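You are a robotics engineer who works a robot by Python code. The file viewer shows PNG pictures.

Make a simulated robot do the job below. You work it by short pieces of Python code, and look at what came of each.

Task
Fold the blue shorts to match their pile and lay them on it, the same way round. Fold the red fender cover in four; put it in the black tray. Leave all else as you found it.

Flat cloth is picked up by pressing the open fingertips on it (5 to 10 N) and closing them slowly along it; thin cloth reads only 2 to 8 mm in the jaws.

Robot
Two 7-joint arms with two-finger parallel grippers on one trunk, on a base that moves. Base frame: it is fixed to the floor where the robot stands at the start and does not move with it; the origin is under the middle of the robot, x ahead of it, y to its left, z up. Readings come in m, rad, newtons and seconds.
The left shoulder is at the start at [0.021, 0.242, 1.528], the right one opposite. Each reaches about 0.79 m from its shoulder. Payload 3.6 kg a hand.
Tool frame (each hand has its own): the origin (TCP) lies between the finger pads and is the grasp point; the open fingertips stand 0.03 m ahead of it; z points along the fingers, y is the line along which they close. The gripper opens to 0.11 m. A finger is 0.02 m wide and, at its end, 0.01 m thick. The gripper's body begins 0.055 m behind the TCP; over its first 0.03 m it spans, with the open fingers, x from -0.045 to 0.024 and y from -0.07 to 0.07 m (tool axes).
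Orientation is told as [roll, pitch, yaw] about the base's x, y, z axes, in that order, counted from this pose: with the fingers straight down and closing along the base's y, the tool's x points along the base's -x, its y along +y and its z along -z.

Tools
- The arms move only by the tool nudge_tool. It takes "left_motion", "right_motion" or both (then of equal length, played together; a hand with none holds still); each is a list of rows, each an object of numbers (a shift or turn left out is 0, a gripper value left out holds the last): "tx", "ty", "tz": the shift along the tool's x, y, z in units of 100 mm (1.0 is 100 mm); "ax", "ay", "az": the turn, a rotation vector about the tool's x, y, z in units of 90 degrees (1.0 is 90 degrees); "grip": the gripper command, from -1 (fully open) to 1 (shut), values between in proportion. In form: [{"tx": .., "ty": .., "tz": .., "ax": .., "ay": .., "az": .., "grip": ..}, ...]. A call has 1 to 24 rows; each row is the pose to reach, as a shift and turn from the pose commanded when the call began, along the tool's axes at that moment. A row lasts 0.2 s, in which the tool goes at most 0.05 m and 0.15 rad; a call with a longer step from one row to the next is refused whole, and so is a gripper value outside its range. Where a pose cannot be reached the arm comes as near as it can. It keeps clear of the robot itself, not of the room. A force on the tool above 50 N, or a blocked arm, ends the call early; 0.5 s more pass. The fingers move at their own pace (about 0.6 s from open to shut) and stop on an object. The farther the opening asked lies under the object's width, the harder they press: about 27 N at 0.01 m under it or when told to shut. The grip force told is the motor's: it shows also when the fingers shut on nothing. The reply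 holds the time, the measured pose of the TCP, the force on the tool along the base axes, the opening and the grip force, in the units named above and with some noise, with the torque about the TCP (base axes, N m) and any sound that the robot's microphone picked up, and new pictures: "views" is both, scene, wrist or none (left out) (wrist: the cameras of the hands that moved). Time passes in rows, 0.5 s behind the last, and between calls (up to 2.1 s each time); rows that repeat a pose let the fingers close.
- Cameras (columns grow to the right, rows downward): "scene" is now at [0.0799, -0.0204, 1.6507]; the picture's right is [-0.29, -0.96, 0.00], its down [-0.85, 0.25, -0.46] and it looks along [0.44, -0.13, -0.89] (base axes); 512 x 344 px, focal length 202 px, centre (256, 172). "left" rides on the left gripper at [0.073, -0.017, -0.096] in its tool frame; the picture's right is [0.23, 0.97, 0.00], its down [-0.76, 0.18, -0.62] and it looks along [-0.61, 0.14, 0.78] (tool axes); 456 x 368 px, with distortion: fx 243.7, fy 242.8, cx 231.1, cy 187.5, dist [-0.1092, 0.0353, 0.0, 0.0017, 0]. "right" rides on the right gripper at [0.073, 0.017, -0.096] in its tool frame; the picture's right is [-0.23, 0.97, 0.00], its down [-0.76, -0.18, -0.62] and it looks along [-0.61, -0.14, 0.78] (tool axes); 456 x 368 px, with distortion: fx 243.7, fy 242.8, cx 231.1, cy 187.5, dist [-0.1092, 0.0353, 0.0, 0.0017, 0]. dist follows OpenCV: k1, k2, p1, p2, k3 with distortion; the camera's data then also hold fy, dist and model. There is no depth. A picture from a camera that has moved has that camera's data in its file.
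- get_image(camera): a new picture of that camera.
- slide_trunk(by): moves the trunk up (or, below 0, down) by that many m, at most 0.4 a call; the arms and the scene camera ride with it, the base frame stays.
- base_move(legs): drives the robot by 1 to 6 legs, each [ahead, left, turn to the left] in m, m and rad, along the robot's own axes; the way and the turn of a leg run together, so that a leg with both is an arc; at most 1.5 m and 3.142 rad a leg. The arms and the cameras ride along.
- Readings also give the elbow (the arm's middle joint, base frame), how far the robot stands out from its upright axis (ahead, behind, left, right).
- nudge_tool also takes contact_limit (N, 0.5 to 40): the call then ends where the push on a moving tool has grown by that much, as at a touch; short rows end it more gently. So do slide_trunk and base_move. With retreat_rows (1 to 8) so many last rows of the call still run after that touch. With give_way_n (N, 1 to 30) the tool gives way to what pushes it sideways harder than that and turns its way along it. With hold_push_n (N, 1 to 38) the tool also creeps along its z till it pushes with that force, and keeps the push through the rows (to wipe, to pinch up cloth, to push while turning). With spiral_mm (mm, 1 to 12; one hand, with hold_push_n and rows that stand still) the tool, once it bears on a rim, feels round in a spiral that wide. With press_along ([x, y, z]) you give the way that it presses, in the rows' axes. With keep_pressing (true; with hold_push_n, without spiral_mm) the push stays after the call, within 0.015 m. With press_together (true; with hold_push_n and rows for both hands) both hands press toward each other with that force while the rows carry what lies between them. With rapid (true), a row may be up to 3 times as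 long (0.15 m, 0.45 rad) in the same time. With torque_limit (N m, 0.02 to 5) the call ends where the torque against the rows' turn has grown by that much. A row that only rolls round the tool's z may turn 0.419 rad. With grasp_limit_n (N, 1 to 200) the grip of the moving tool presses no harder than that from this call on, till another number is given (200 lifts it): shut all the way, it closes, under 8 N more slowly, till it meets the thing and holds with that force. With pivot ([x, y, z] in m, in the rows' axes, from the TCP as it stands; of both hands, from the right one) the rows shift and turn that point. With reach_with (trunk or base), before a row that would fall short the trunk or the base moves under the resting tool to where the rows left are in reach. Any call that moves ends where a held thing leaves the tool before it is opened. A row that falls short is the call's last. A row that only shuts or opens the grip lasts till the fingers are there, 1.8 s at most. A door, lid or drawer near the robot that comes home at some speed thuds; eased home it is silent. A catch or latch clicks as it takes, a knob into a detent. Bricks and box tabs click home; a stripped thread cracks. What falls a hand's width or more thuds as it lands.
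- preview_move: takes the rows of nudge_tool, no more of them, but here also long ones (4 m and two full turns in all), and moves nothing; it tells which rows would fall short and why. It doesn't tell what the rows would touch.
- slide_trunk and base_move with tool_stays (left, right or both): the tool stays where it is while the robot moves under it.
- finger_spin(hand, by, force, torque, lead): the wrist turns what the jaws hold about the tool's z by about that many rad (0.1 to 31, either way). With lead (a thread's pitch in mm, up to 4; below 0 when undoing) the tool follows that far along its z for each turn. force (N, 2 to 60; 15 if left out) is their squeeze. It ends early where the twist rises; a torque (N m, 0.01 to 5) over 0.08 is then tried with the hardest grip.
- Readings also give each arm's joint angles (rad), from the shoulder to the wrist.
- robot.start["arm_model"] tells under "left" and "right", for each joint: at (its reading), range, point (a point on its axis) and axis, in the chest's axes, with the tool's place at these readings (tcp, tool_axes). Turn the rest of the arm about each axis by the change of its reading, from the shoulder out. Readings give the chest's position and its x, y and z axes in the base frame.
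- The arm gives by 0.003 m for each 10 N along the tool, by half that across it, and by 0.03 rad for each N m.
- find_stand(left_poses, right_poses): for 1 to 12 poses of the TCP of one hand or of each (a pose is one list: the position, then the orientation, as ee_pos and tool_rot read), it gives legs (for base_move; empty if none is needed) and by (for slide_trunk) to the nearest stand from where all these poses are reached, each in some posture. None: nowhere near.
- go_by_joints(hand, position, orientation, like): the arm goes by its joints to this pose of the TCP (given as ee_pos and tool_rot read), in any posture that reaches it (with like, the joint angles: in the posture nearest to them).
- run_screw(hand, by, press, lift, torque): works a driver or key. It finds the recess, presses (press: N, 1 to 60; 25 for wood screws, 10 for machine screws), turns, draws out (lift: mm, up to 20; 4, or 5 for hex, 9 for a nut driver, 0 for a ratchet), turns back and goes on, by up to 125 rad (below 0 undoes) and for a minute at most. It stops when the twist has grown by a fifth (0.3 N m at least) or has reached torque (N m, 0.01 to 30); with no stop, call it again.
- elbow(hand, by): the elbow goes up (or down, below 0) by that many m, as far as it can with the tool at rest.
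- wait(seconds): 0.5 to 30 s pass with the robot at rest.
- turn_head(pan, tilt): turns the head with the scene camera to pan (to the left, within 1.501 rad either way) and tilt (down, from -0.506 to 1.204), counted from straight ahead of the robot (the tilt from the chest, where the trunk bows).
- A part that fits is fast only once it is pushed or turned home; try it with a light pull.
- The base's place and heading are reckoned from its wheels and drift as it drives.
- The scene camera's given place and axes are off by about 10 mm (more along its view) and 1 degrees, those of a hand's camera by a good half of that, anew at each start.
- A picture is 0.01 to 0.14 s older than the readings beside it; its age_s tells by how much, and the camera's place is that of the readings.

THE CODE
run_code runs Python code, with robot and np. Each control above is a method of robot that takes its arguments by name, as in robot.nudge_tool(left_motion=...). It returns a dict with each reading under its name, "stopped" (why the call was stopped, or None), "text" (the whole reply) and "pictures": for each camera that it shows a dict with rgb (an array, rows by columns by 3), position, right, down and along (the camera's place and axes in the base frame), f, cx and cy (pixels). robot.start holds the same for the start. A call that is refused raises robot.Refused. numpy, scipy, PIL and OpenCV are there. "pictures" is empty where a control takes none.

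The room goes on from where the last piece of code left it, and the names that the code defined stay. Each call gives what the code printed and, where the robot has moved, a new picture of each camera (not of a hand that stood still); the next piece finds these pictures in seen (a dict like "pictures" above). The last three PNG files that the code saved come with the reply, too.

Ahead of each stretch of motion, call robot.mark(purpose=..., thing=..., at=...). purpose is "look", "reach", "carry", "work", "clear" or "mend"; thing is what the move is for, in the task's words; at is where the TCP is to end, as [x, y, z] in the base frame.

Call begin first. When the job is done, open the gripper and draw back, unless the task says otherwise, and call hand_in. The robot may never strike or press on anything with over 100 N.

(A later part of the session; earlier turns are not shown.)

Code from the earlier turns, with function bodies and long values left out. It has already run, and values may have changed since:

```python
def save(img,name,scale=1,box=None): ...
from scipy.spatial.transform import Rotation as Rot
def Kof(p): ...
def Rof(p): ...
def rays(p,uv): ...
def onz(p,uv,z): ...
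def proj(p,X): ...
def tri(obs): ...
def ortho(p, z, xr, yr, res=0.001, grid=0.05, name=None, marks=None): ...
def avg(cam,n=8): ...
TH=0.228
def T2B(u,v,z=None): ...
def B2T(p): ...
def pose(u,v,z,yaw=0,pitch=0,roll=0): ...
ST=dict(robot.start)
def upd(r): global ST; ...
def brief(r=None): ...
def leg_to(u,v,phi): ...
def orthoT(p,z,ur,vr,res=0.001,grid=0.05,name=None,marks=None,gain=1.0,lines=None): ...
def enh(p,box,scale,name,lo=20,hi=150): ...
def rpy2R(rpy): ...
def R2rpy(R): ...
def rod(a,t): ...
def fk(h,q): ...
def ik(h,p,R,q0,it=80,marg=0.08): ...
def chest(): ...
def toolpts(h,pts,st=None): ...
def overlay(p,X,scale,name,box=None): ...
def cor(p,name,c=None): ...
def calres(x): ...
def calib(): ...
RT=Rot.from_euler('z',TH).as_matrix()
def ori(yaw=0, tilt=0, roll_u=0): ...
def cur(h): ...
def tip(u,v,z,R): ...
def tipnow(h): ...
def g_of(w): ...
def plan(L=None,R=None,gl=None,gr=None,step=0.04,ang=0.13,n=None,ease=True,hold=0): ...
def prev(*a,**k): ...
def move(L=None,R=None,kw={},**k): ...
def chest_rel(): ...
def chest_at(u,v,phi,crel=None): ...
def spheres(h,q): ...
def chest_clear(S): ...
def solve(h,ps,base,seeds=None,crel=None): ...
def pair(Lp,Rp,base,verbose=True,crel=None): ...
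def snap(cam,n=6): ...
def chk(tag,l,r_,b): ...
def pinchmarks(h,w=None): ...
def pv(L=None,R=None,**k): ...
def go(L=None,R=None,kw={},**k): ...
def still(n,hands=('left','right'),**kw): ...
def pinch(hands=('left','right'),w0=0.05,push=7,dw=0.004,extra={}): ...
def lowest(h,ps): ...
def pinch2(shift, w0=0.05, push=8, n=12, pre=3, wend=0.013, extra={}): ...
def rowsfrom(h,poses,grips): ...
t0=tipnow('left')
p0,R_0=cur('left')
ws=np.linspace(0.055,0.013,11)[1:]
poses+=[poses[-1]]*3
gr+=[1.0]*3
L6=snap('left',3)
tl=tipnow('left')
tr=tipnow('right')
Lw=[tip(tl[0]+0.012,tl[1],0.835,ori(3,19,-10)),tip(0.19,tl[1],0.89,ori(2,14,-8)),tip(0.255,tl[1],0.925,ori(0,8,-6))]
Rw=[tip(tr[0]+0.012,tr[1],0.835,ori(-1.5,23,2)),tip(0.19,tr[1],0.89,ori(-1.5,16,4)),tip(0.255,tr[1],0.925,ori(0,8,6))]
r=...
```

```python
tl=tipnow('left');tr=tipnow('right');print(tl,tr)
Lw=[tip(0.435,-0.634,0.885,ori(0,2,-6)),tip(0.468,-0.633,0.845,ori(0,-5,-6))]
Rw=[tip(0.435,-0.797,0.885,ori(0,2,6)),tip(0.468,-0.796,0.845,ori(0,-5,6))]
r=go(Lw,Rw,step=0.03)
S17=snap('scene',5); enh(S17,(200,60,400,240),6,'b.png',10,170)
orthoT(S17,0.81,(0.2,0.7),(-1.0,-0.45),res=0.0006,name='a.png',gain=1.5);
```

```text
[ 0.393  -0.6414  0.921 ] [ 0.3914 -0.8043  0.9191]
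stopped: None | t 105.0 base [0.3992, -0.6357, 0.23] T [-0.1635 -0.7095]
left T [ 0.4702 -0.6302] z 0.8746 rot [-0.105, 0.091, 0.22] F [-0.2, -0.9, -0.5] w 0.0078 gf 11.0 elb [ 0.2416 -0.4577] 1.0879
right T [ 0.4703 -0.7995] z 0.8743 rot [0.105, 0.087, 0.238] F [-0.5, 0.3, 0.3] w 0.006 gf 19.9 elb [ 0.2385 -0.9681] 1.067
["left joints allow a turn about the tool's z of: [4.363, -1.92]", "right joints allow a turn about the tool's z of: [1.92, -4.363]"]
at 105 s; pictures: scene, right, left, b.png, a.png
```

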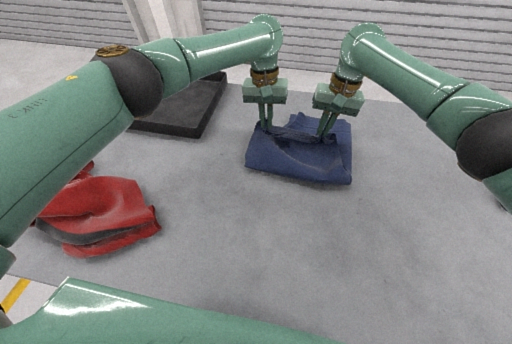

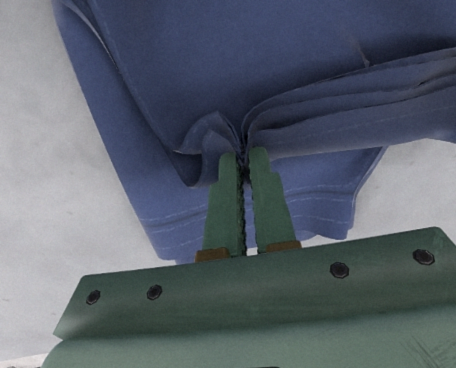

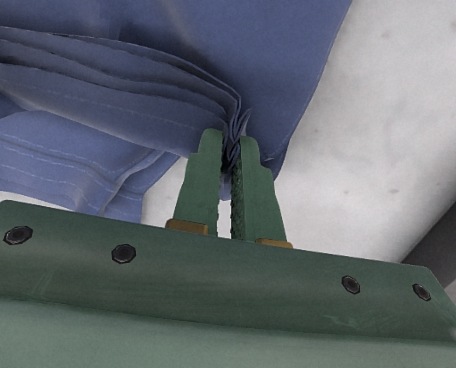

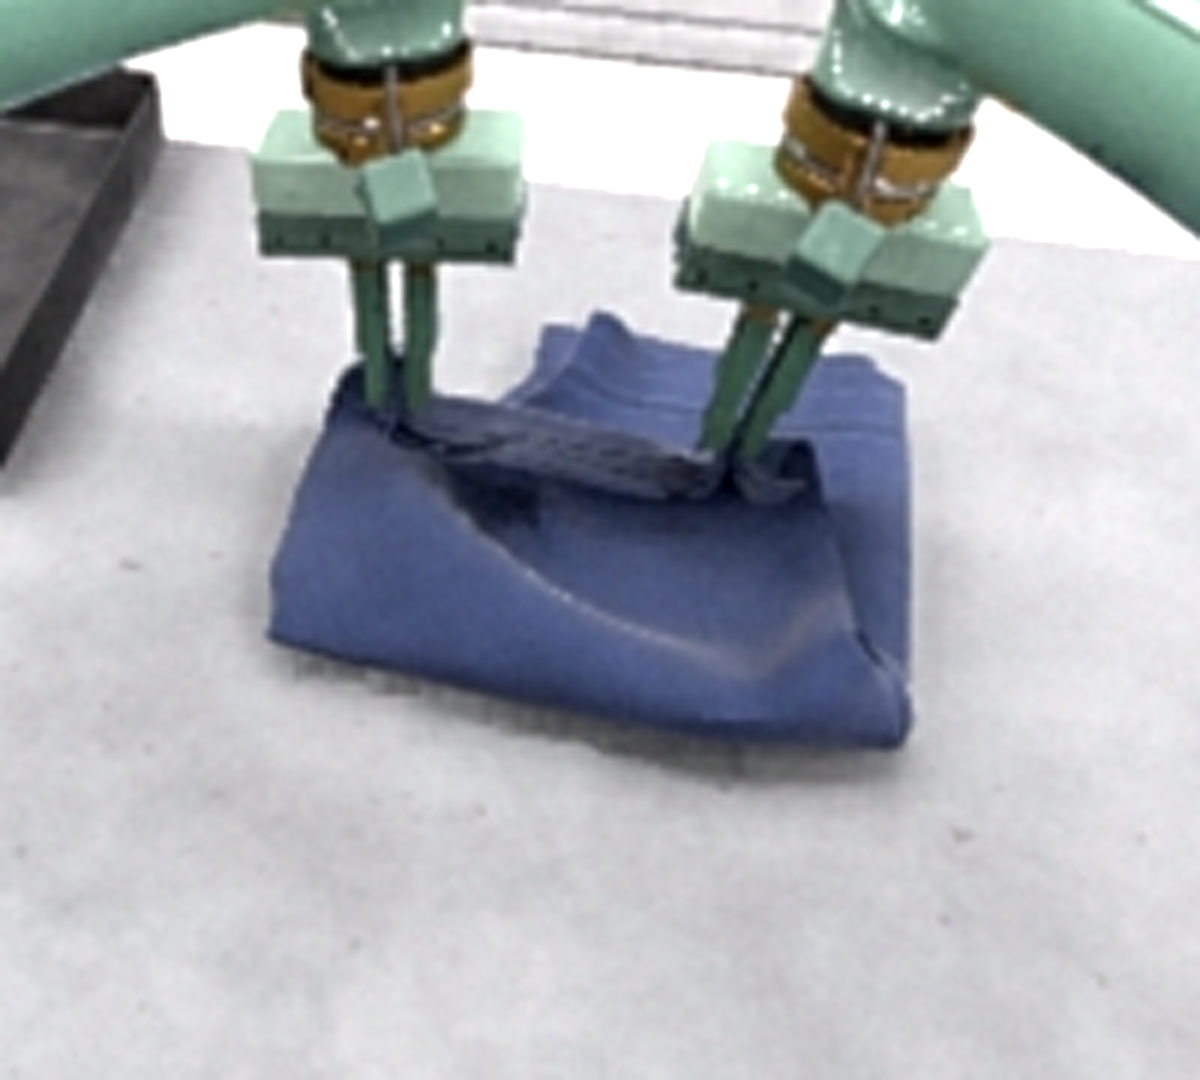

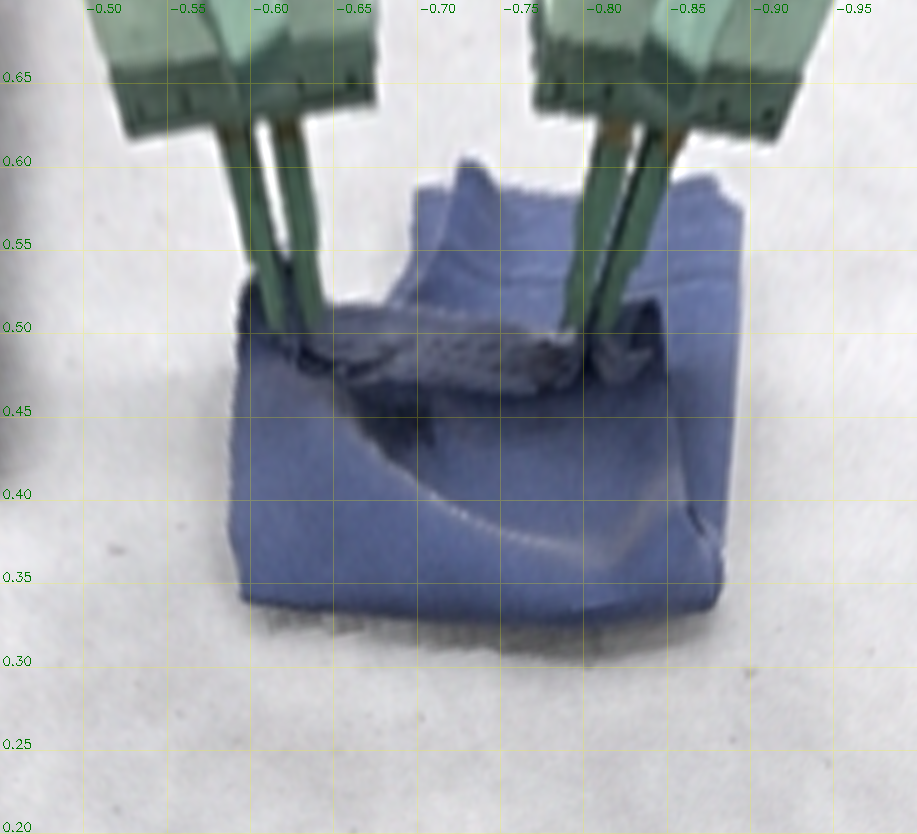

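```python
Lw=[tip(0.454,-0.633,0.832,ori(0,-8,-6))];Rw=[tip(0.456,-0.796,0.832,ori(0,-8,6))]
r=go(Lw,Rw,n=3,ease=False)
robot.mark(purpose='clear',thing='blue shorts',at=list(T2B(0.45,-0.625,0.90)))
def rel(paths,grips):
    o={h+'_motion':rowsfrom(h,paths[h],[g_of(w) for w in grips]) for h in paths}
    t=robot.preview_move(**o)['text']
    if 'every row' not in t: print('NOT MOVED',t); return
    r=upd(robot.nudge_tool(**o)); brief(r); return r
RL=ori(0,-8,-6);RR=ori(0,-8,6)
r=rel({'left':[tip(0.455,-0.629,0.832,RL),tip(0.458,-0.622,0.833,RL),tip(0.464,-0.618,0.836,RL),tip(0.472,-0.618,0.85,ori(0,-5,-6)),tip(0.47,-0.62,0.872,ori(0,0,-6))],
       'right':[tip(0.457,-0.80,0.832,RR),tip(0.46,-0.806,0.833,RR),tip(0.466,-0.81,0.836,RR),tip(0.474,-0.81,0.85,ori(0,-5,4)),tip(0.47,-0.81,0.872,ori(0,0,2))]},[0.025,0.045,0.06,0.07,0.07])
S17=snap('scene',5); enh(S17,(200,60,400,240),6,'b.png',10,170)
orthoT(S17,0.815,(0.2,0.7),(-1.0,-0.45),res=0.0006,name='a.png',gain=1.5);
```

```text
stopped: None | t 106.0 base [0.3993, -0.6357, 0.23] T [-0.1634 -0.7095]
left T [ 0.4584 -0.6301] z 0.8620 rot [-0.107, 0.133, 0.213] F [0.1, -0.6, 0.2] w 0.0078 gf 11.1 elb [ 0.2407 -0.4534] 1.0811
right T [ 0.4606 -0.7986] z 0.8624 rot [0.103, 0.134, 0.236] F [0.4, 0.4, 1.3] w 0.006 gf 19.4 elb [ 0.2368 -0.9657] 1.06
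["left joints allow a turn about the tool's z of: [4.363, -1.92]", "right joints allow a turn about the tool's z of: [1.92, -4.363]"]
stopped: None | t 108.1 base [0.3993, -0.6357, 0.23] T [-0.1634 -0.7095]
left T [ 0.4689 -0.6169] z 0.9019 rot [-0.105, 0.005, 0.229] F [0.0, 0.1, 0.2] w 0.0699 gf 0.1 elb [ 0.2403 -0.4204] 1.1019
right T [ 0.4691 -0.8108] z 0.9029 rot [0.037, 0.005, 0.23] F [-0.4, 0.0, -0.3] w 0.0699 gf 0.0 elb [ 0.2381 -0.9907] 1.08
at 108 s; pictures: scene, right, left, b.png, a.png
```

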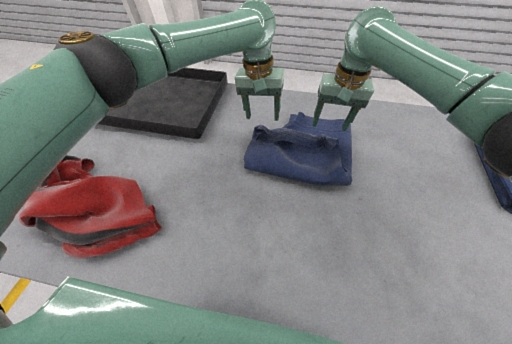

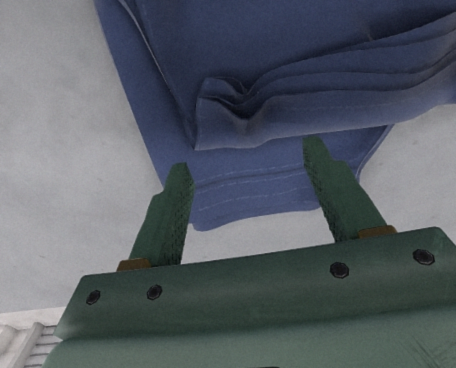

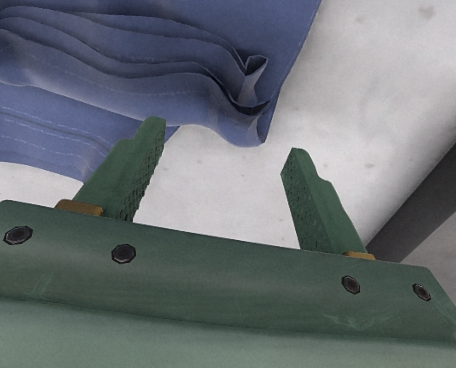

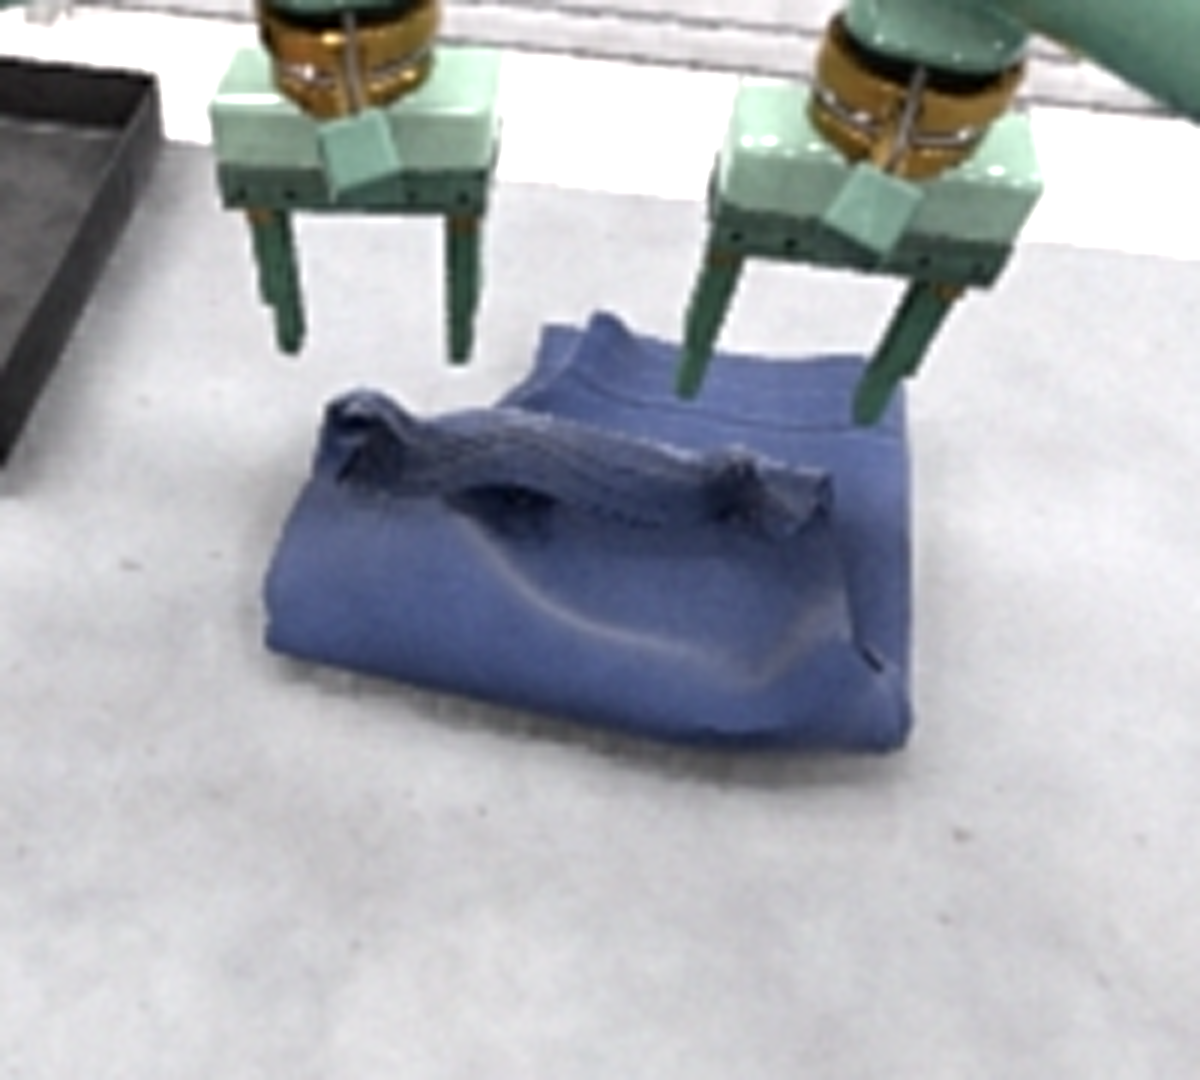

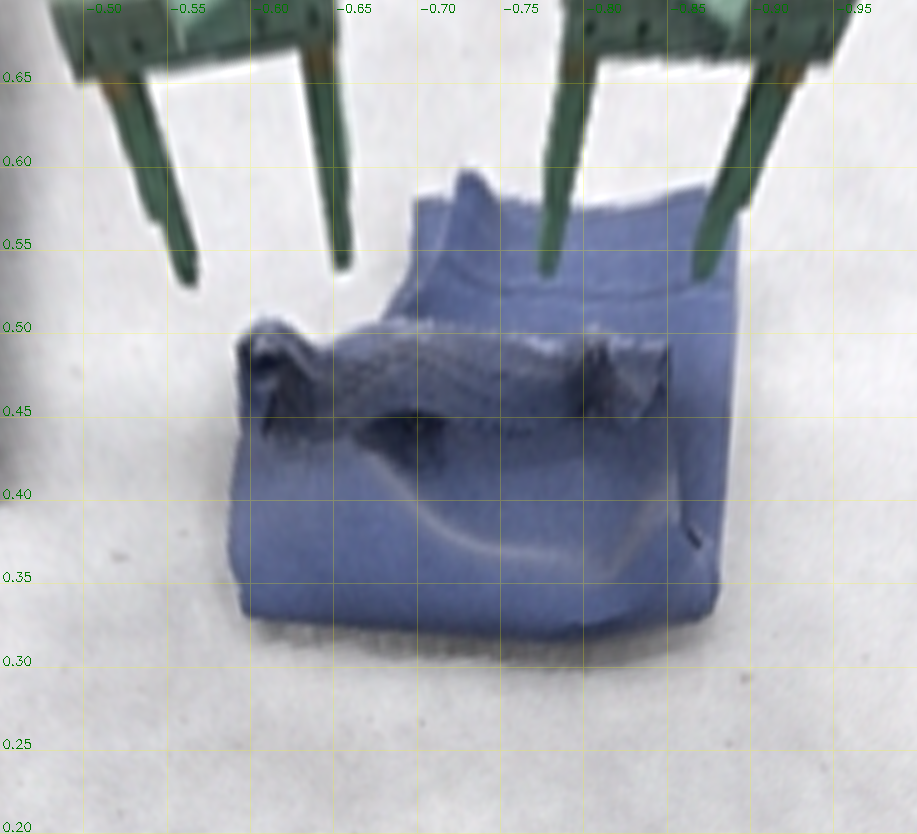

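```python
robot.mark(purpose='mend',thing='blue shorts (curled hems)',at=list(T2B(0.52,-0.64,0.845)))
RL=ori(0,0,-6);RR=ori(0,0,1)
r=go([tip(0.42,-0.638,0.865,RL),tip(0.405,-0.641,0.832,RL)],[tip(0.425,-0.803,0.868,RR),tip(0.412,-0.802,0.836,RR)],gl=0.06,gr=0.06,step=0.03)
r=go([tip(0.405,-0.641,0.806,RL)],[tip(0.412,-0.802,0.810,RR)],kw=dict(contact_limit=2),n=7,ease=False)
print(tipnow('left'),tipnow('right'))
```

```text
stopped: None | t 110.1 base [0.3993, -0.6357, 0.23] T [-0.1634 -0.7095]
left T [ 0.4063 -0.6376] z 0.8613 rot [-0.101, -0.002, 0.231] F [-0.1, 0.2, 0.1] w 0.06 gf 0.0 elb [ 0.2317 -0.3888] 1.0822
right T [ 0.4133 -0.8036] z 0.8649 rot [0.017, 0.0, 0.232] F [0.0, 0.0, 0.0] w 0.0597 gf 0.1 elb [ 0.2265 -1.0282] 1.055
["left joints allow a turn about the tool's z of: [4.712, -1.92]", "right joints allow a turn about the tool's z of: [1.92, -4.712]"]
stopped: stopped in row 7 (left hand): the force on the tool changed by as much as was asked; the commanded pose now lies on the row's line, as far along as the tool got | t 112.3 base [0.3993, -0.6357, 0.23] T [-0.1634 -0.7095]
left T [ 0.4046 -0.6381] z 0.8394 rot [-0.101, -0.002, 0.221] F [0.5, 0.8, 1.4] w 0.06 gf 0.1 elb [ 0.2305 -0.3904] 1.069
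right T [ 0.4112 -0.8022] z 0.8426 rot [0.017, -0.002, 0.232] F [0.6, 0.0, 1.5] w 0.0597 gf 0.1 elb [ 0.2236 -1.0265] 1.0421
["left joints allow a turn about the tool's z of: [4.538, -1.571]", "right joints allow a turn about the tool's z of: [1.571, -4.712]", "stopped in row 7 (left hand): the force on the tool changed by as much as was asked; the commanded pose now lies on the row's line, as far along as the tool got"]
[ 0.4047 -0.6412  0.8096] [ 0.4113 -0.8017  0.8126]
at 112 s; pictures: scene, right, left
```

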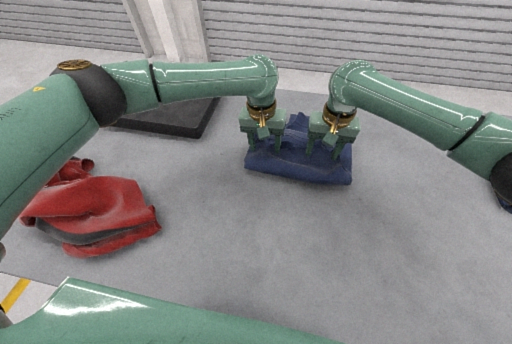

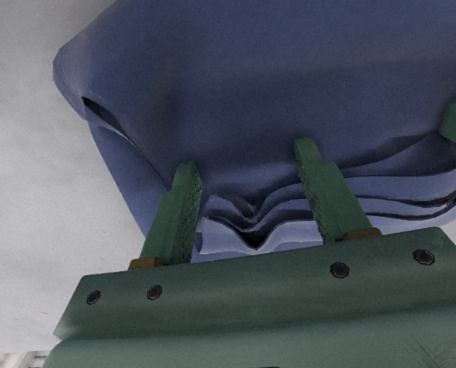

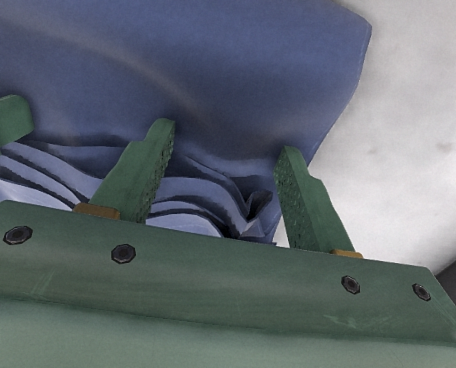

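```python
r=go([tip(0.409,-0.641,0.8145,RL),tip(0.49,-0.636,0.8145,ori(0,3,-6))],[tip(0.415,-0.801,0.8175,RR),tip(0.49,-0.80,0.8175,ori(0,3,1))],gl=0.05,gr=0.05,step=0.012)
S17=snap('scene',5); enh(S17,(200,60,400,240),6,'b.png',10,170)
orthoT(S17,0.815,(0.2,0.7),(-1.0,-0.45),res=0.0006,name='a.png',gain=1.5);
```

```text
stopped: None | t 115.0 base [0.3993, -0.6357, 0.23] T [-0.1634 -0.7095]
left T [ 0.4888 -0.6313] z 0.8433 rot [-0.113, -0.051, 0.236] F [-0.3, 0.5, 0.2] w 0.0498 gf 0.3 elb [ 0.2389 -0.4511] 1.0668
right T [ 0.4895 -0.8012] z 0.8469 rot [0.019, -0.049, 0.223] F [-0.3, -0.2, 0.1] w 0.0498 gf 0.0 elb [ 0.2358 -0.9604] 1.0539
["left joints allow a turn about the tool's z of: [4.189, -1.92]", "right joints allow a turn about the tool's z of: [1.745, -4.189]"]
at 115 s; pictures: scene, right, left, b.png, a.png
```

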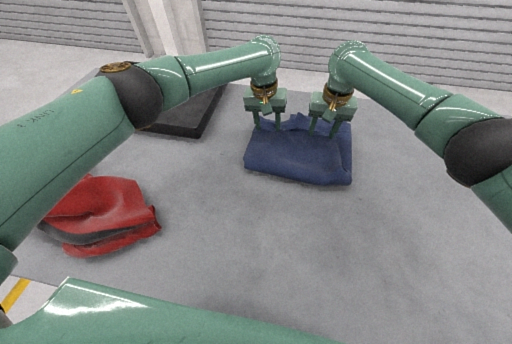

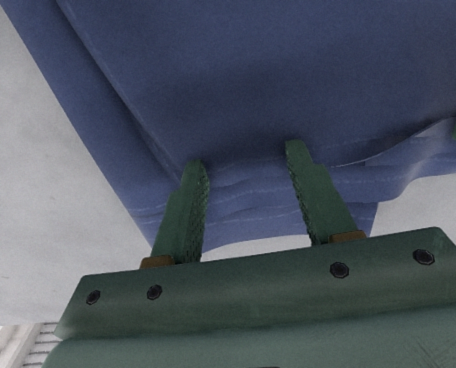

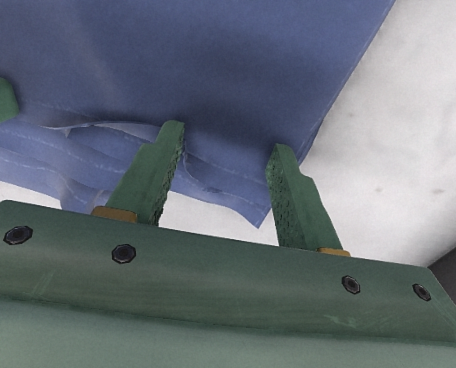

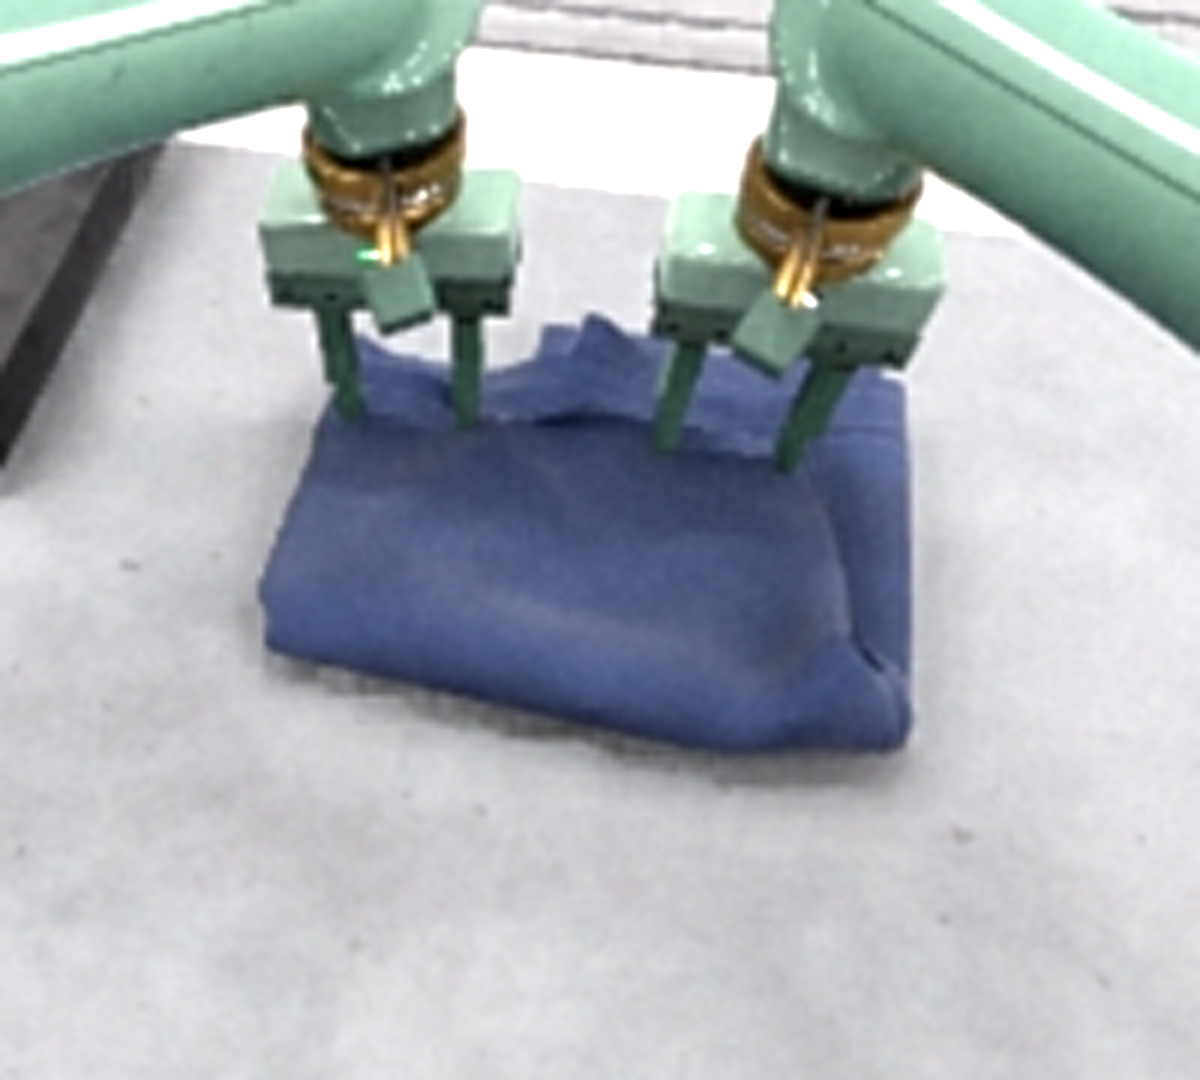

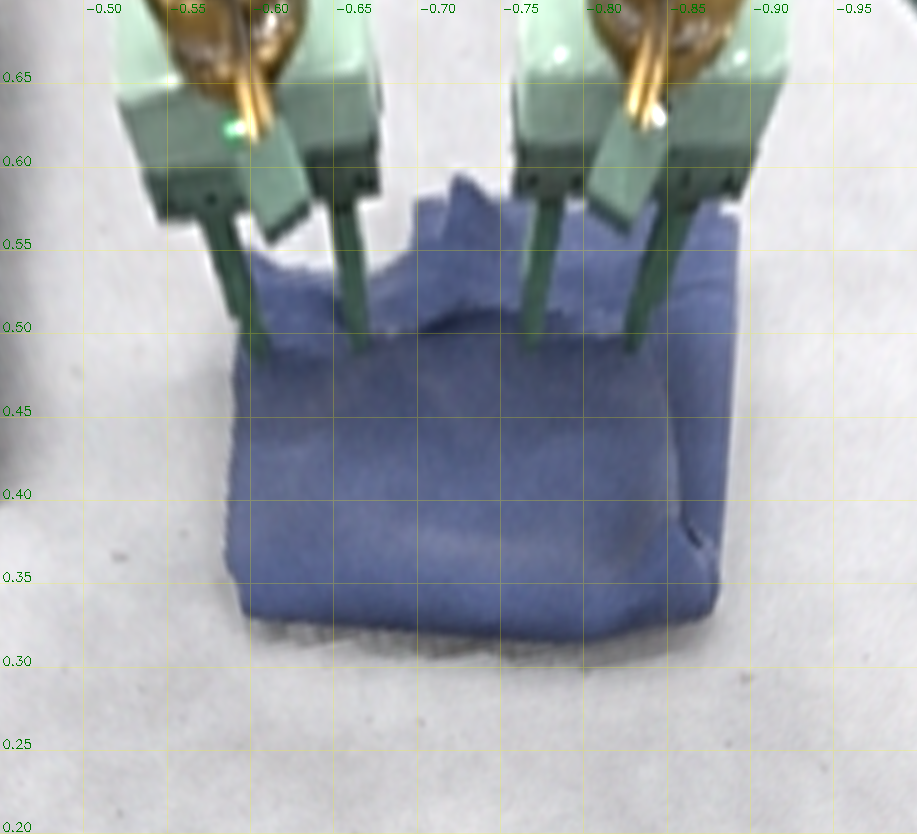

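```python
def ori2(yaw,tilt,ru=0,rv=0):
    # as ori, with a last turn about the table's v axis (deg; + leans the fingers to +u)
    return RT@Rot.from_euler('y',-rv,degrees=True).as_matrix()@RT.T@ori(yaw,tilt,ru)
robot.mark(purpose='mend',thing='blue shorts (raised waist corner)',at=list(T2B(0.55,-0.76,0.84)))
r=go([tip(0.492,-0.632,0.84,ori(0,4,-6)),tip(0.46,-0.60,0.875,ori(-25,6,-4)),tip(0.37,-0.57,0.885,ori2(-70,12,0,6))],
     [tip(0.495,-0.80,0.843,ori(0,6,1)),tip(0.515,-0.79,0.856,ori(0,14,0)),tip(0.535,-0.775,0.86,ori(0,24,0))],gl=0.06,gr=0.02)
R18=snap('right',5);S18=snap('scene',5)
enh(R18,(130,40,440,240),4,'r.png',10,170)
orthoT(R18,0.809,(0.45,0.65),(-0.92,-0.62),res=0.0004,name='a.png',gain=1.6,lines=pinchmarks('right'));
```

```text
stopped: None | t 118.2 base [0.3993, -0.6357, 0.23] T [-0.1634 -0.7095]
left T [ 0.3653 -0.5651] z 0.9147 rot [0.104, -0.243, -1.019] F [0.5, 0.5, 0.8] w 0.06 gf 0.0 elb [ 0.1807 -0.2823] 1.077
right T [ 0.5225 -0.7748] z 0.8879 rot [0.002, -0.423, 0.223] F [0.3, 0.6, -1.0] w 0.0198 gf 0.1 elb [ 0.236  -0.9768] 1.0621
["left joints allow a turn about the tool's z of: [3.491, -2.618]", "right joints allow a turn about the tool's z of: [1.571, -4.363]"]
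at 118 s; pictures: scene, right, left, r.png, a.png
```

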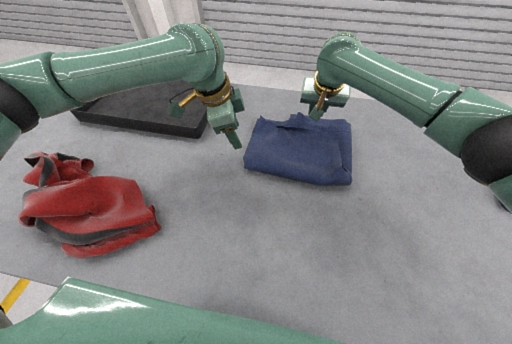

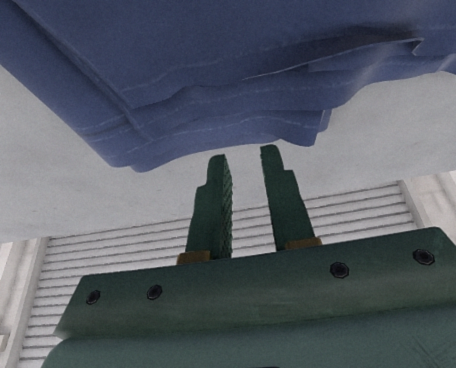

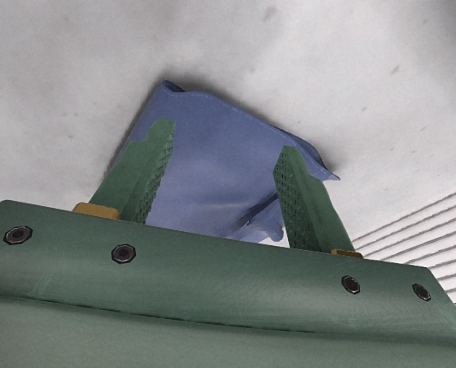

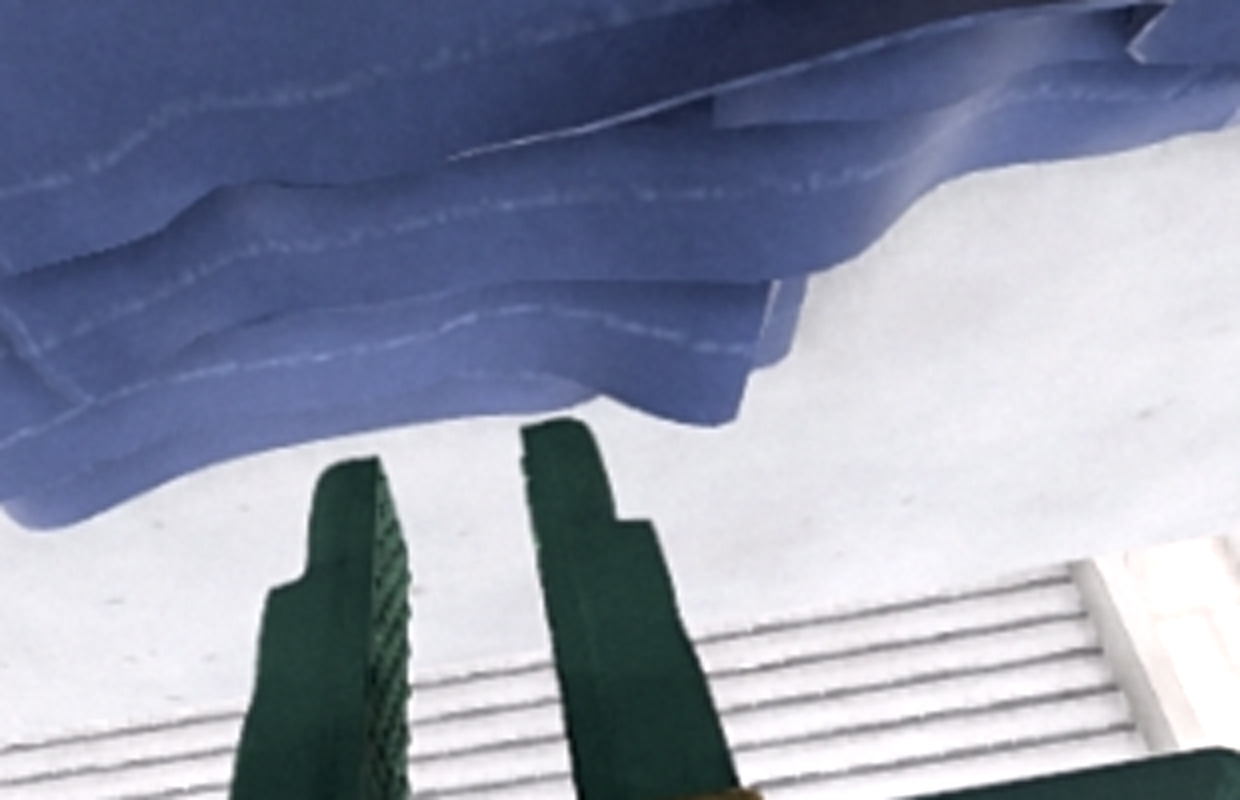

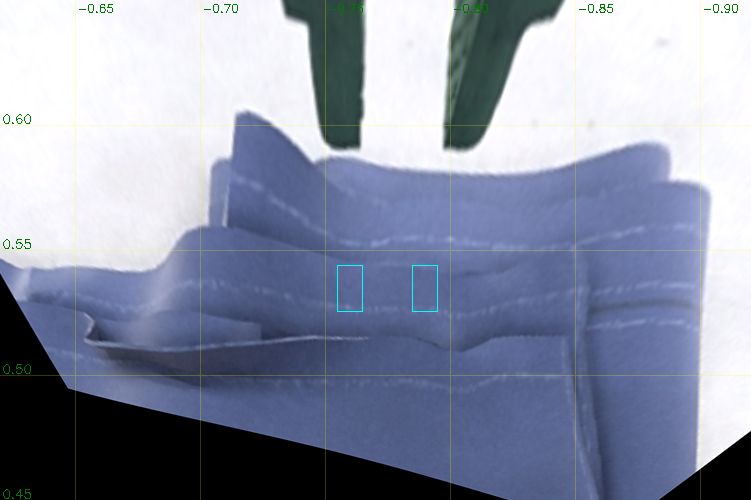

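```python
L18=snap('left',5)
orthoT(L18,0.812,(0.25,0.6),(-0.95,-0.53),res=0.0005,name='l.png',gain=1.3);
orthoT(S18,0.812,(0.25,0.65),(-0.95,-0.53),res=0.0005,name='a.png',gain=1.5);
def chk2(tag,l,r_,b): print(tag,end=' '); return pair(l,r_,b)
for T_ in (15,22):
  print('tilt',T_)
  chk2('pick',tip(0.35,-0.625,0.806,ori2(-90,T_,0,12)),tip(0.345,-0.84,0.806,ori2(-90,T_,0,12)),(-0.163,-0.71,0))
  chk2('picked',tip(0.37,-0.625,0.806,ori2(-90,T_,0,35)),tip(0.365,-0.84,0.806,ori2(-90,T_,0,35)),(-0.163,-0.71,0))
  print(lowest('left',tip(0.37,-0.625,0.806,ori2(-90,T_,0,35))),lowest('right',tip(0.37,-0.625,0.806,ori2(-90,T_,0,35))))
  for b in ((-0.163,-1.38,25),(-0.163,-1.42,22)):
    chk2('hang',tip(0.35,-1.545,1.10,ori2(-4,T_,0)),tip(0.565,-1.56,1.10,ori2(-4,T_,0)),b)
    chk2('mid',tip(0.35,-1.40,0.97,ori2(-4,T_,-15)),tip(0.565,-1.415,0.97,ori2(-4,T_,-15)),b)
    chk2('end',tip(0.35,-1.27,0.85,ori2(-4,T_,-35)),tip(0.565,-1.285,0.85,ori2(-4,T_,-35)),b)
```

```text
tilt 15
pick (-0.163, -0.71, 0) no IK 5 0
picked (-0.163, -0.71, 0) score -0.31 arms 0.069 | L cc 0.144 jm 0.47 tz 0.14 [ 1.2  0.7 -1.5  2.   1.  -1.4  0.2] | R cc 0.040 jm 0.08 tz -0.02 [ 0.5  0.  -0.6  2.   0.5 -2.3  2.9]
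(np.float64(0.828), np.float64(0.855)) (np.float64(0.828), np.float64(0.875))
hang (-0.163, -1.38, 25) no IK 0 5
mid (-0.163, -1.38, 25) score 0.37 arms 0.059 | L cc 0.025 jm 0.11 tz 0.27 [ 1.8 -0.3 -1.4  1.2  1.9 -1.6  1.5] | R cc 0.136 jm 0.75 tz 0.28 [ 1.9  0.6 -1.6  1.2  2.  -2.1  1.8]
end (-0.163, -1.38, 25) no IK 5 0
hang (-0.163, -1.42, 22) no IK 0 5
mid (-0.163, -1.42, 22) score 1.03 arms 0.053 | L cc 0.053 jm 0.31 tz 0.27 [ 1.8 -0.1 -1.4  1.4  1.9 -1.6  1.6] | R cc 0.111 jm 0.76 tz 0.28 [ 1.9  0.4 -1.6  1.   2.  -2.1  1.7]
end (-0.163, -1.42, 22) no IK 5 0
tilt 22
pick (-0.163, -0.71, 0) no IK 5 0
picked (-0.163, -0.71, 0) score -0.28 arms 0.069 | L cc 0.150 jm 0.47 tz 0.13 [ 1.6  0.7 -1.9  2.   0.8 -0.9  0.3] | R cc 0.027 jm 0.08 tz -0.02 [ 0.5 -0.1 -0.6  1.9  0.3 -2.3  2.9]
(np.float64(0.823), np.float64(0.843)) (np.float64(0.823), np.float64(0.863))
hang (-0.163, -1.38, 25) no IK 0 5
mid (-0.163, -1.38, 25) score 0.53 arms 0.061 | L cc 0.033 jm 0.16 tz 0.27 [ 1.8 -0.2 -1.4  1.4  1.7 -1.6  1.6] | R cc 0.142 jm 0.81 tz 0.28 [ 1.9  0.7 -1.7  1.4  1.9 -2.   1.8]
end (-0.163, -1.38, 25) no IK 5 0
hang (-0.163, -1.42, 22) no IK 0 5
mid (-0.163, -1.42, 22) score 1.17 arms 0.059 | L cc 0.059 jm 0.35 tz 0.27 [ 1.8 -0.1 -1.4  1.5  1.8 -1.6  1.7] | R cc 0.118 jm 0.83 tz 0.28 [ 1.9  0.4 -1.6  1.2  1.9 -2.   1.8]
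end (-0.163, -1.42, 22) no IK 5 0
at 118 s; pictures: l.png, a.png
```

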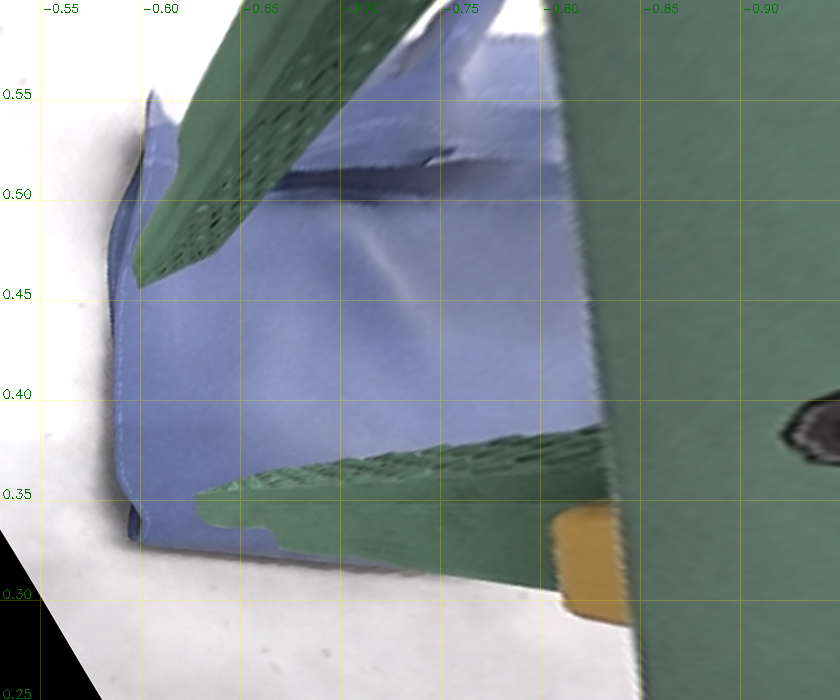

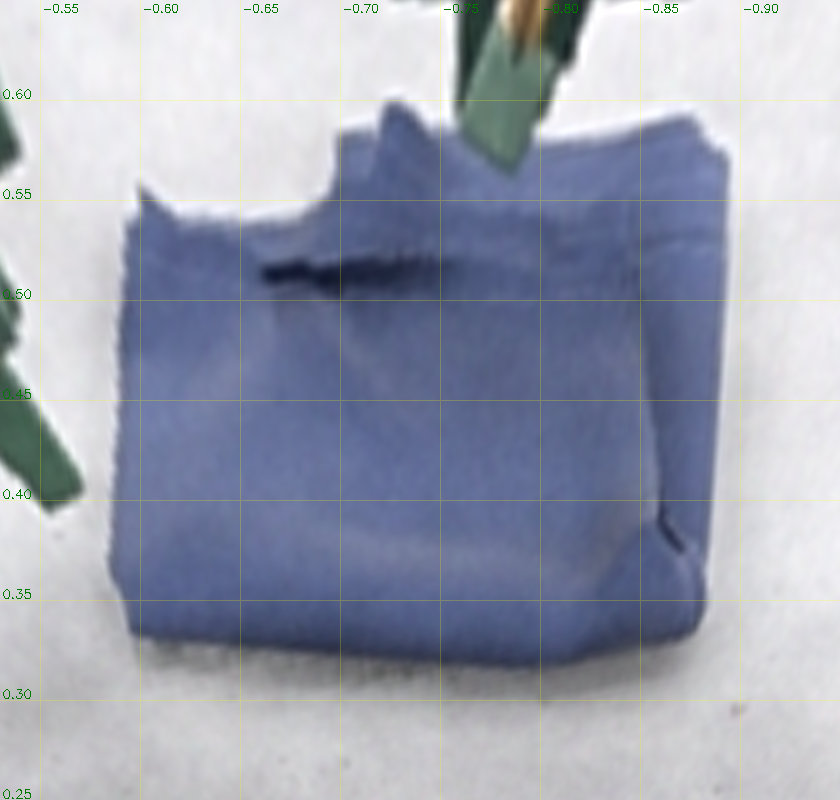

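```python
def xf(ps,base):
    # pose as seen from a planned stand -> the same pose relative to the present stand
    x,y,hd=ST['robot x, y, heading']; Rz=Rot.from_euler('z',hd-(TH+np.radians(base[2]))).as_matrix()
    return Rz@(ps[0]-T2B(base[0],base[1],0))+[x,y,0],Rz@ps[1]
def pvlong(Ls,Rs):
    o={}
    if Ls: o['left_motion']=rowsfrom('left',Ls,[None]*len(Ls))
    if Rs: o['right_motion']=rowsfrom('right',Rs,[None]*len(Rs))
    try: return robot.preview_move(**o)['text']
    except Exception as e: return 'ERR '+str(e)
TL,TR=20,22
oL=lambda rv:ori2(-90,TL,0,rv); oR=lambda rv:ori2(90,-TR,0,rv)
Lp=[tip(0.35,-0.625,0.87,oL(12)),tip(0.35,-0.625,0.806,oL(12)),tip(0.37,-0.625,0.806,oL(35))]
Rp=[tip(0.36,-0.84,0.87,oR(12)),tip(0.345,-0.84,0.806,oR(12)),tip(0.365,-0.84,0.806,oR(35))]
print(pvlong(Lp,Rp)); print(lowest('left',Lp[-1]),lowest('right',Rp[-1]))
pL=lambda ru:ori2(-4,TL,ru); pR=lambda ru:ori2(176,-TR,ru)
for b in ((-0.163,-1.39,22),(-0.163,-1.39,15),(-0.163,-1.39,10)):
    Ls=[tip(0.35,-1.53,1.10,pL(-50)),tip(0.35,-1.40,0.97,pL(-35)),tip(0.35,-1.27,0.85,pL(-18))]
    Rs=[tip(0.565,-1.545,1.10,pR(-50)),tip(0.565,-1.415,0.97,pR(-35)),tip(0.565,-1.285,0.85,pR(-18))]
    for a,c in zip(Ls,Rs): pair(a,c,b)
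    print(b,pvlong([Lp[0]]+[xf(p,b) for p in Ls],[Rp[0]]+[xf(p,b) for p in Rs]))
```

```text
every row is in reach
(np.float64(0.825), np.float64(0.847)) (np.float64(0.817), np.float64(0.893))
(-0.163, -1.39, 22) score -0.02 arms -0.001 | L cc 0.024 jm 0.08 tz 0.26 [ 1.7 -0.3 -1.1  1.3  1.7 -1.3  1.6] | R cc 0.129 jm 0.09 tz 0.30 [ 2.1  0.6 -1.8  1.3  2.2 -2.8 -1.2]
(-0.163, -1.39, 22) score 0.43 arms 0.015 | L cc 0.071 jm 0.43 tz 0.23 [ 1.6  0.  -1.3  1.6  1.7 -1.3  1.5] | R cc 0.107 jm 0.13 tz 0.24 [ 1.6  0.3 -1.2  1.1  1.8 -2.7 -1.2]
(-0.163, -1.39, 22) score 1.11 arms 0.040 | L cc 0.098 jm 0.64 tz 0.20 [ 1.5  0.2 -1.5  1.6  1.6 -1.3  1.4] | R cc 0.059 jm 0.33 tz 0.20 [ 1.5 -0.1 -1.1  0.5  1.2 -1.9 -1.6]
(-0.163, -1.39, 22) every row is in reach
(-0.163, -1.39, 15) score -0.54 arms -0.016 | L cc 0.038 jm 0.17 tz 0.22 [ 1.5 -0.2 -1.   1.5  1.5 -1.5  1.8] | R cc 0.106 jm 0.09 tz 0.30 [ 2.   0.4 -1.6  1.1  2.  -2.8 -1.4]
(-0.163, -1.39, 15) score -0.25 arms -0.008 | L cc 0.093 jm 0.60 tz 0.23 [ 1.6  0.2 -1.4  1.7  1.6 -1.3  1.7] | R cc 0.073 jm 0.39 tz 0.24 [ 1.6  0.  -1.2  0.8  1.4 -2.5 -1.5]
(-0.163, -1.39, 15) no IK 5 0
(-0.163, -1.39, 15) left hand would fall short: row 2 (row 2: the arm would meet the other arm; short by 0.161 m and 0.628 rad; another posture of the arm reaches the last pose; with reach_with the robot looks for a place from which the rows are in reach)
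right hand would fall short: row 2, 3, 4 (row 2: the arm would meet the other arm; short by 0.121 m and 1.745 rad; the last pose is in reach with the trunk moved by -0.2 m; with reach_with the robot looks for a place from which the rows are in reach)
(-0.163, -1.39, 10) no IK 5 0
(-0.163, -1.39, 10) score -0.73 arms -0.022 | L cc 0.081 jm 0.52 tz 0.12 [ 1.2  0.1 -0.9  1.8  1.6 -1.8  1.7] | R cc 0.033 jm 0.16 tz 0.27 [ 1.7 -0.2 -1.3  0.3  1.2 -2.1 -1.8]
(-0.163, -1.39, 10) no IK 5 0
(-0.163, -1.39, 10) left hand would fall short: row 2 (row 2: the arm would meet the other arm; short by 0.139 m and 0.628 rad; another posture of the arm reaches the last pose; with reach_with the robot looks for a place from which the rows are in reach)
right hand would fall short: row 2, 3, 4 (row 2: the arm would meet the other arm; short by 0.116 m and 1.745 rad; the last pose is in reach with the trunk moved by -0.15 m; with reach_with the robot looks for a place from which the rows are in reach)
at 118 s; pictures: scene
```

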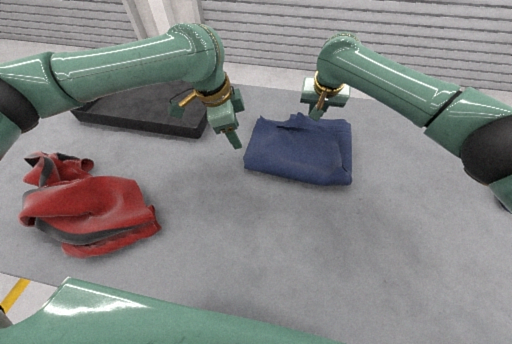

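```python
for b in ((-0.163,-1.39,22),(-0.163,-1.39,18),(-0.163,-1.37,18)):
    Ls=[tip(0.35,-1.52,1.10,pL(-48)),tip(0.35,-1.40,0.97,pL(-38)),tip(0.35,-1.28,0.85,pL(-32))]
    Rs=[tip(0.565,-1.535,1.10,pR(-15)),tip(0.565,-1.415,0.97,pR(-18)),tip(0.565,-1.295,0.85,pR(-20))]
    for a,c in zip(Ls,Rs): pair(a,c,b)
    print(b,pvlong([Lp[0]]+[xf(p,b) for p in Ls],[Rp[0]]+[xf(p,b) for p in Rs]))
def fs(Ls=None,Rs=None):
    kw={}
    if Ls: kw['left_poses']=[list(map(float,p[0]))+list(map(float,R2rpy(p[1]))) for p in Ls]
    if Rs: kw['right_poses']=[list(map(float,p[0]))+list(map(float,R2rpy(p[1]))) for p in Rs]
    r=robot.find_stand(**kw); lg=r['legs']
    if lg is None: return None
    x,y,hd=ST['robot x, y, heading']; P_=np.array([x,y])
    for a,l,t in lg: P_=P_+Rot.from_euler('z',hd).apply([a,l,0])[:2]; hd+=t
    return np.round(B2T(P_),3),round(np.degrees(hd-TH)),r['by']
print(fs(Ls,Rs)); print(fs(Ls[:1],Rs[:1]))
for v in (-1.5,-1.55,-1.6,-1.65,-1.7,-1.75):
    print(v,fs([tip(0.42,v+0.15,0.85,ori(0,0))],[tip(0.45,v-0.15,0.85,ori(0,0))]),fs([tip(0.35,v,0.85,ori(0,0))],[tip(0.55,v-0.2,0.85,ori(0,0))]))
```

```text
(-0.163, -1.39, 22) score 0.27 arms 0.050 | L cc 0.028 jm 0.12 tz 0.27 [ 1.8 -0.3 -1.2  1.3  1.7 -1.2  1.6] | R cc 0.150 jm 0.08 tz 0.28 [ 1.8  0.7 -1.1  1.3  2.2 -2.8 -1.2]
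(-0.163, -1.39, 22) score 0.47 arms 0.042 | L cc 0.074 jm 0.45 tz 0.22 [ 1.6  0.  -1.3  1.6  1.7 -1.2  1.5] | R cc 0.116 jm 0.14 tz 0.20 [ 1.5  0.4 -0.8  1.2  1.6 -2.7 -1.2]
(-0.163, -1.39, 22) score 1.18 arms 0.048 | L cc 0.106 jm 0.72 tz 0.17 [ 1.4  0.3 -1.4  1.6  1.6 -1.1  1.2] | R cc 0.062 jm 0.35 tz 0.20 [ 1.5 -0.  -1.1  0.5  1.2 -1.9 -1.6]
(-0.163, -1.39, 22) every row is in reach
(-0.163, -1.39, 18) score 0.27 arms 0.045 | L cc 0.042 jm 0.22 tz 0.27 [ 1.8 -0.2 -1.2  1.4  1.7 -1.2  1.7] | R cc 0.136 jm 0.08 tz 0.28 [ 1.8  0.6 -1.   1.2  2.1 -2.8 -1.3]
(-0.163, -1.39, 18) score 0.85 arms 0.035 | L cc 0.087 jm 0.55 tz 0.22 [ 1.6  0.1 -1.3  1.7  1.6 -1.2  1.6] | R cc 0.100 jm 0.25 tz 0.20 [ 1.5  0.2 -0.8  1.1  1.5 -2.6 -1.4]
(-0.163, -1.39, 18) no IK 5 0
(-0.163, -1.39, 18) right hand would fall short: row 4 (row 4: the arm is stretched; short by 0.02 m and 0.0 rad; the last pose is in reach with the trunk moved by -0.15 m; with reach_with the robot looks for a place from which the rows are in reach)
(-0.163, -1.37, 18) score 0.27 arms 0.041 | L cc 0.033 jm 0.16 tz 0.27 [ 1.8 -0.2 -1.2  1.4  1.7 -1.2  1.7] | R cc 0.141 jm 0.08 tz 0.28 [ 1.8  0.6 -1.   1.3  2.1 -2.8 -1.3]
(-0.163, -1.37, 18) score 0.72 arms 0.033 | L cc 0.079 jm 0.49 tz 0.22 [ 1.6  0.1 -1.4  1.6  1.6 -1.2  1.6] | R cc 0.106 jm 0.21 tz 0.20 [ 1.5  0.3 -0.8  1.2  1.5 -2.6 -1.3]
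(-0.163, -1.37, 18) score 0.78 arms 0.044 | L cc 0.113 jm 0.78 tz 0.17 [ 1.4  0.4 -1.4  1.7  1.5 -1.1  1.3] | R cc 0.046 jm 0.23 tz 0.20 [ 1.6 -0.2 -1.2  0.3  1.1 -1.8 -1.8]
(-0.163, -1.37, 18) every row is in reach
None
(array([-0.162, -1.385]), 15, 0.2)
-1.5 (array([-0.162, -1.385]), 0, 0.0) (array([ 0.888, -1.457]), 30, 0.1)
-1.55 (array([ 0.813, -1.383]), 0, 0.0) None
-1.6 None None
-1.65 None None
-1.7 None None
-1.75 None None
at 118 s; pictures: scene
```

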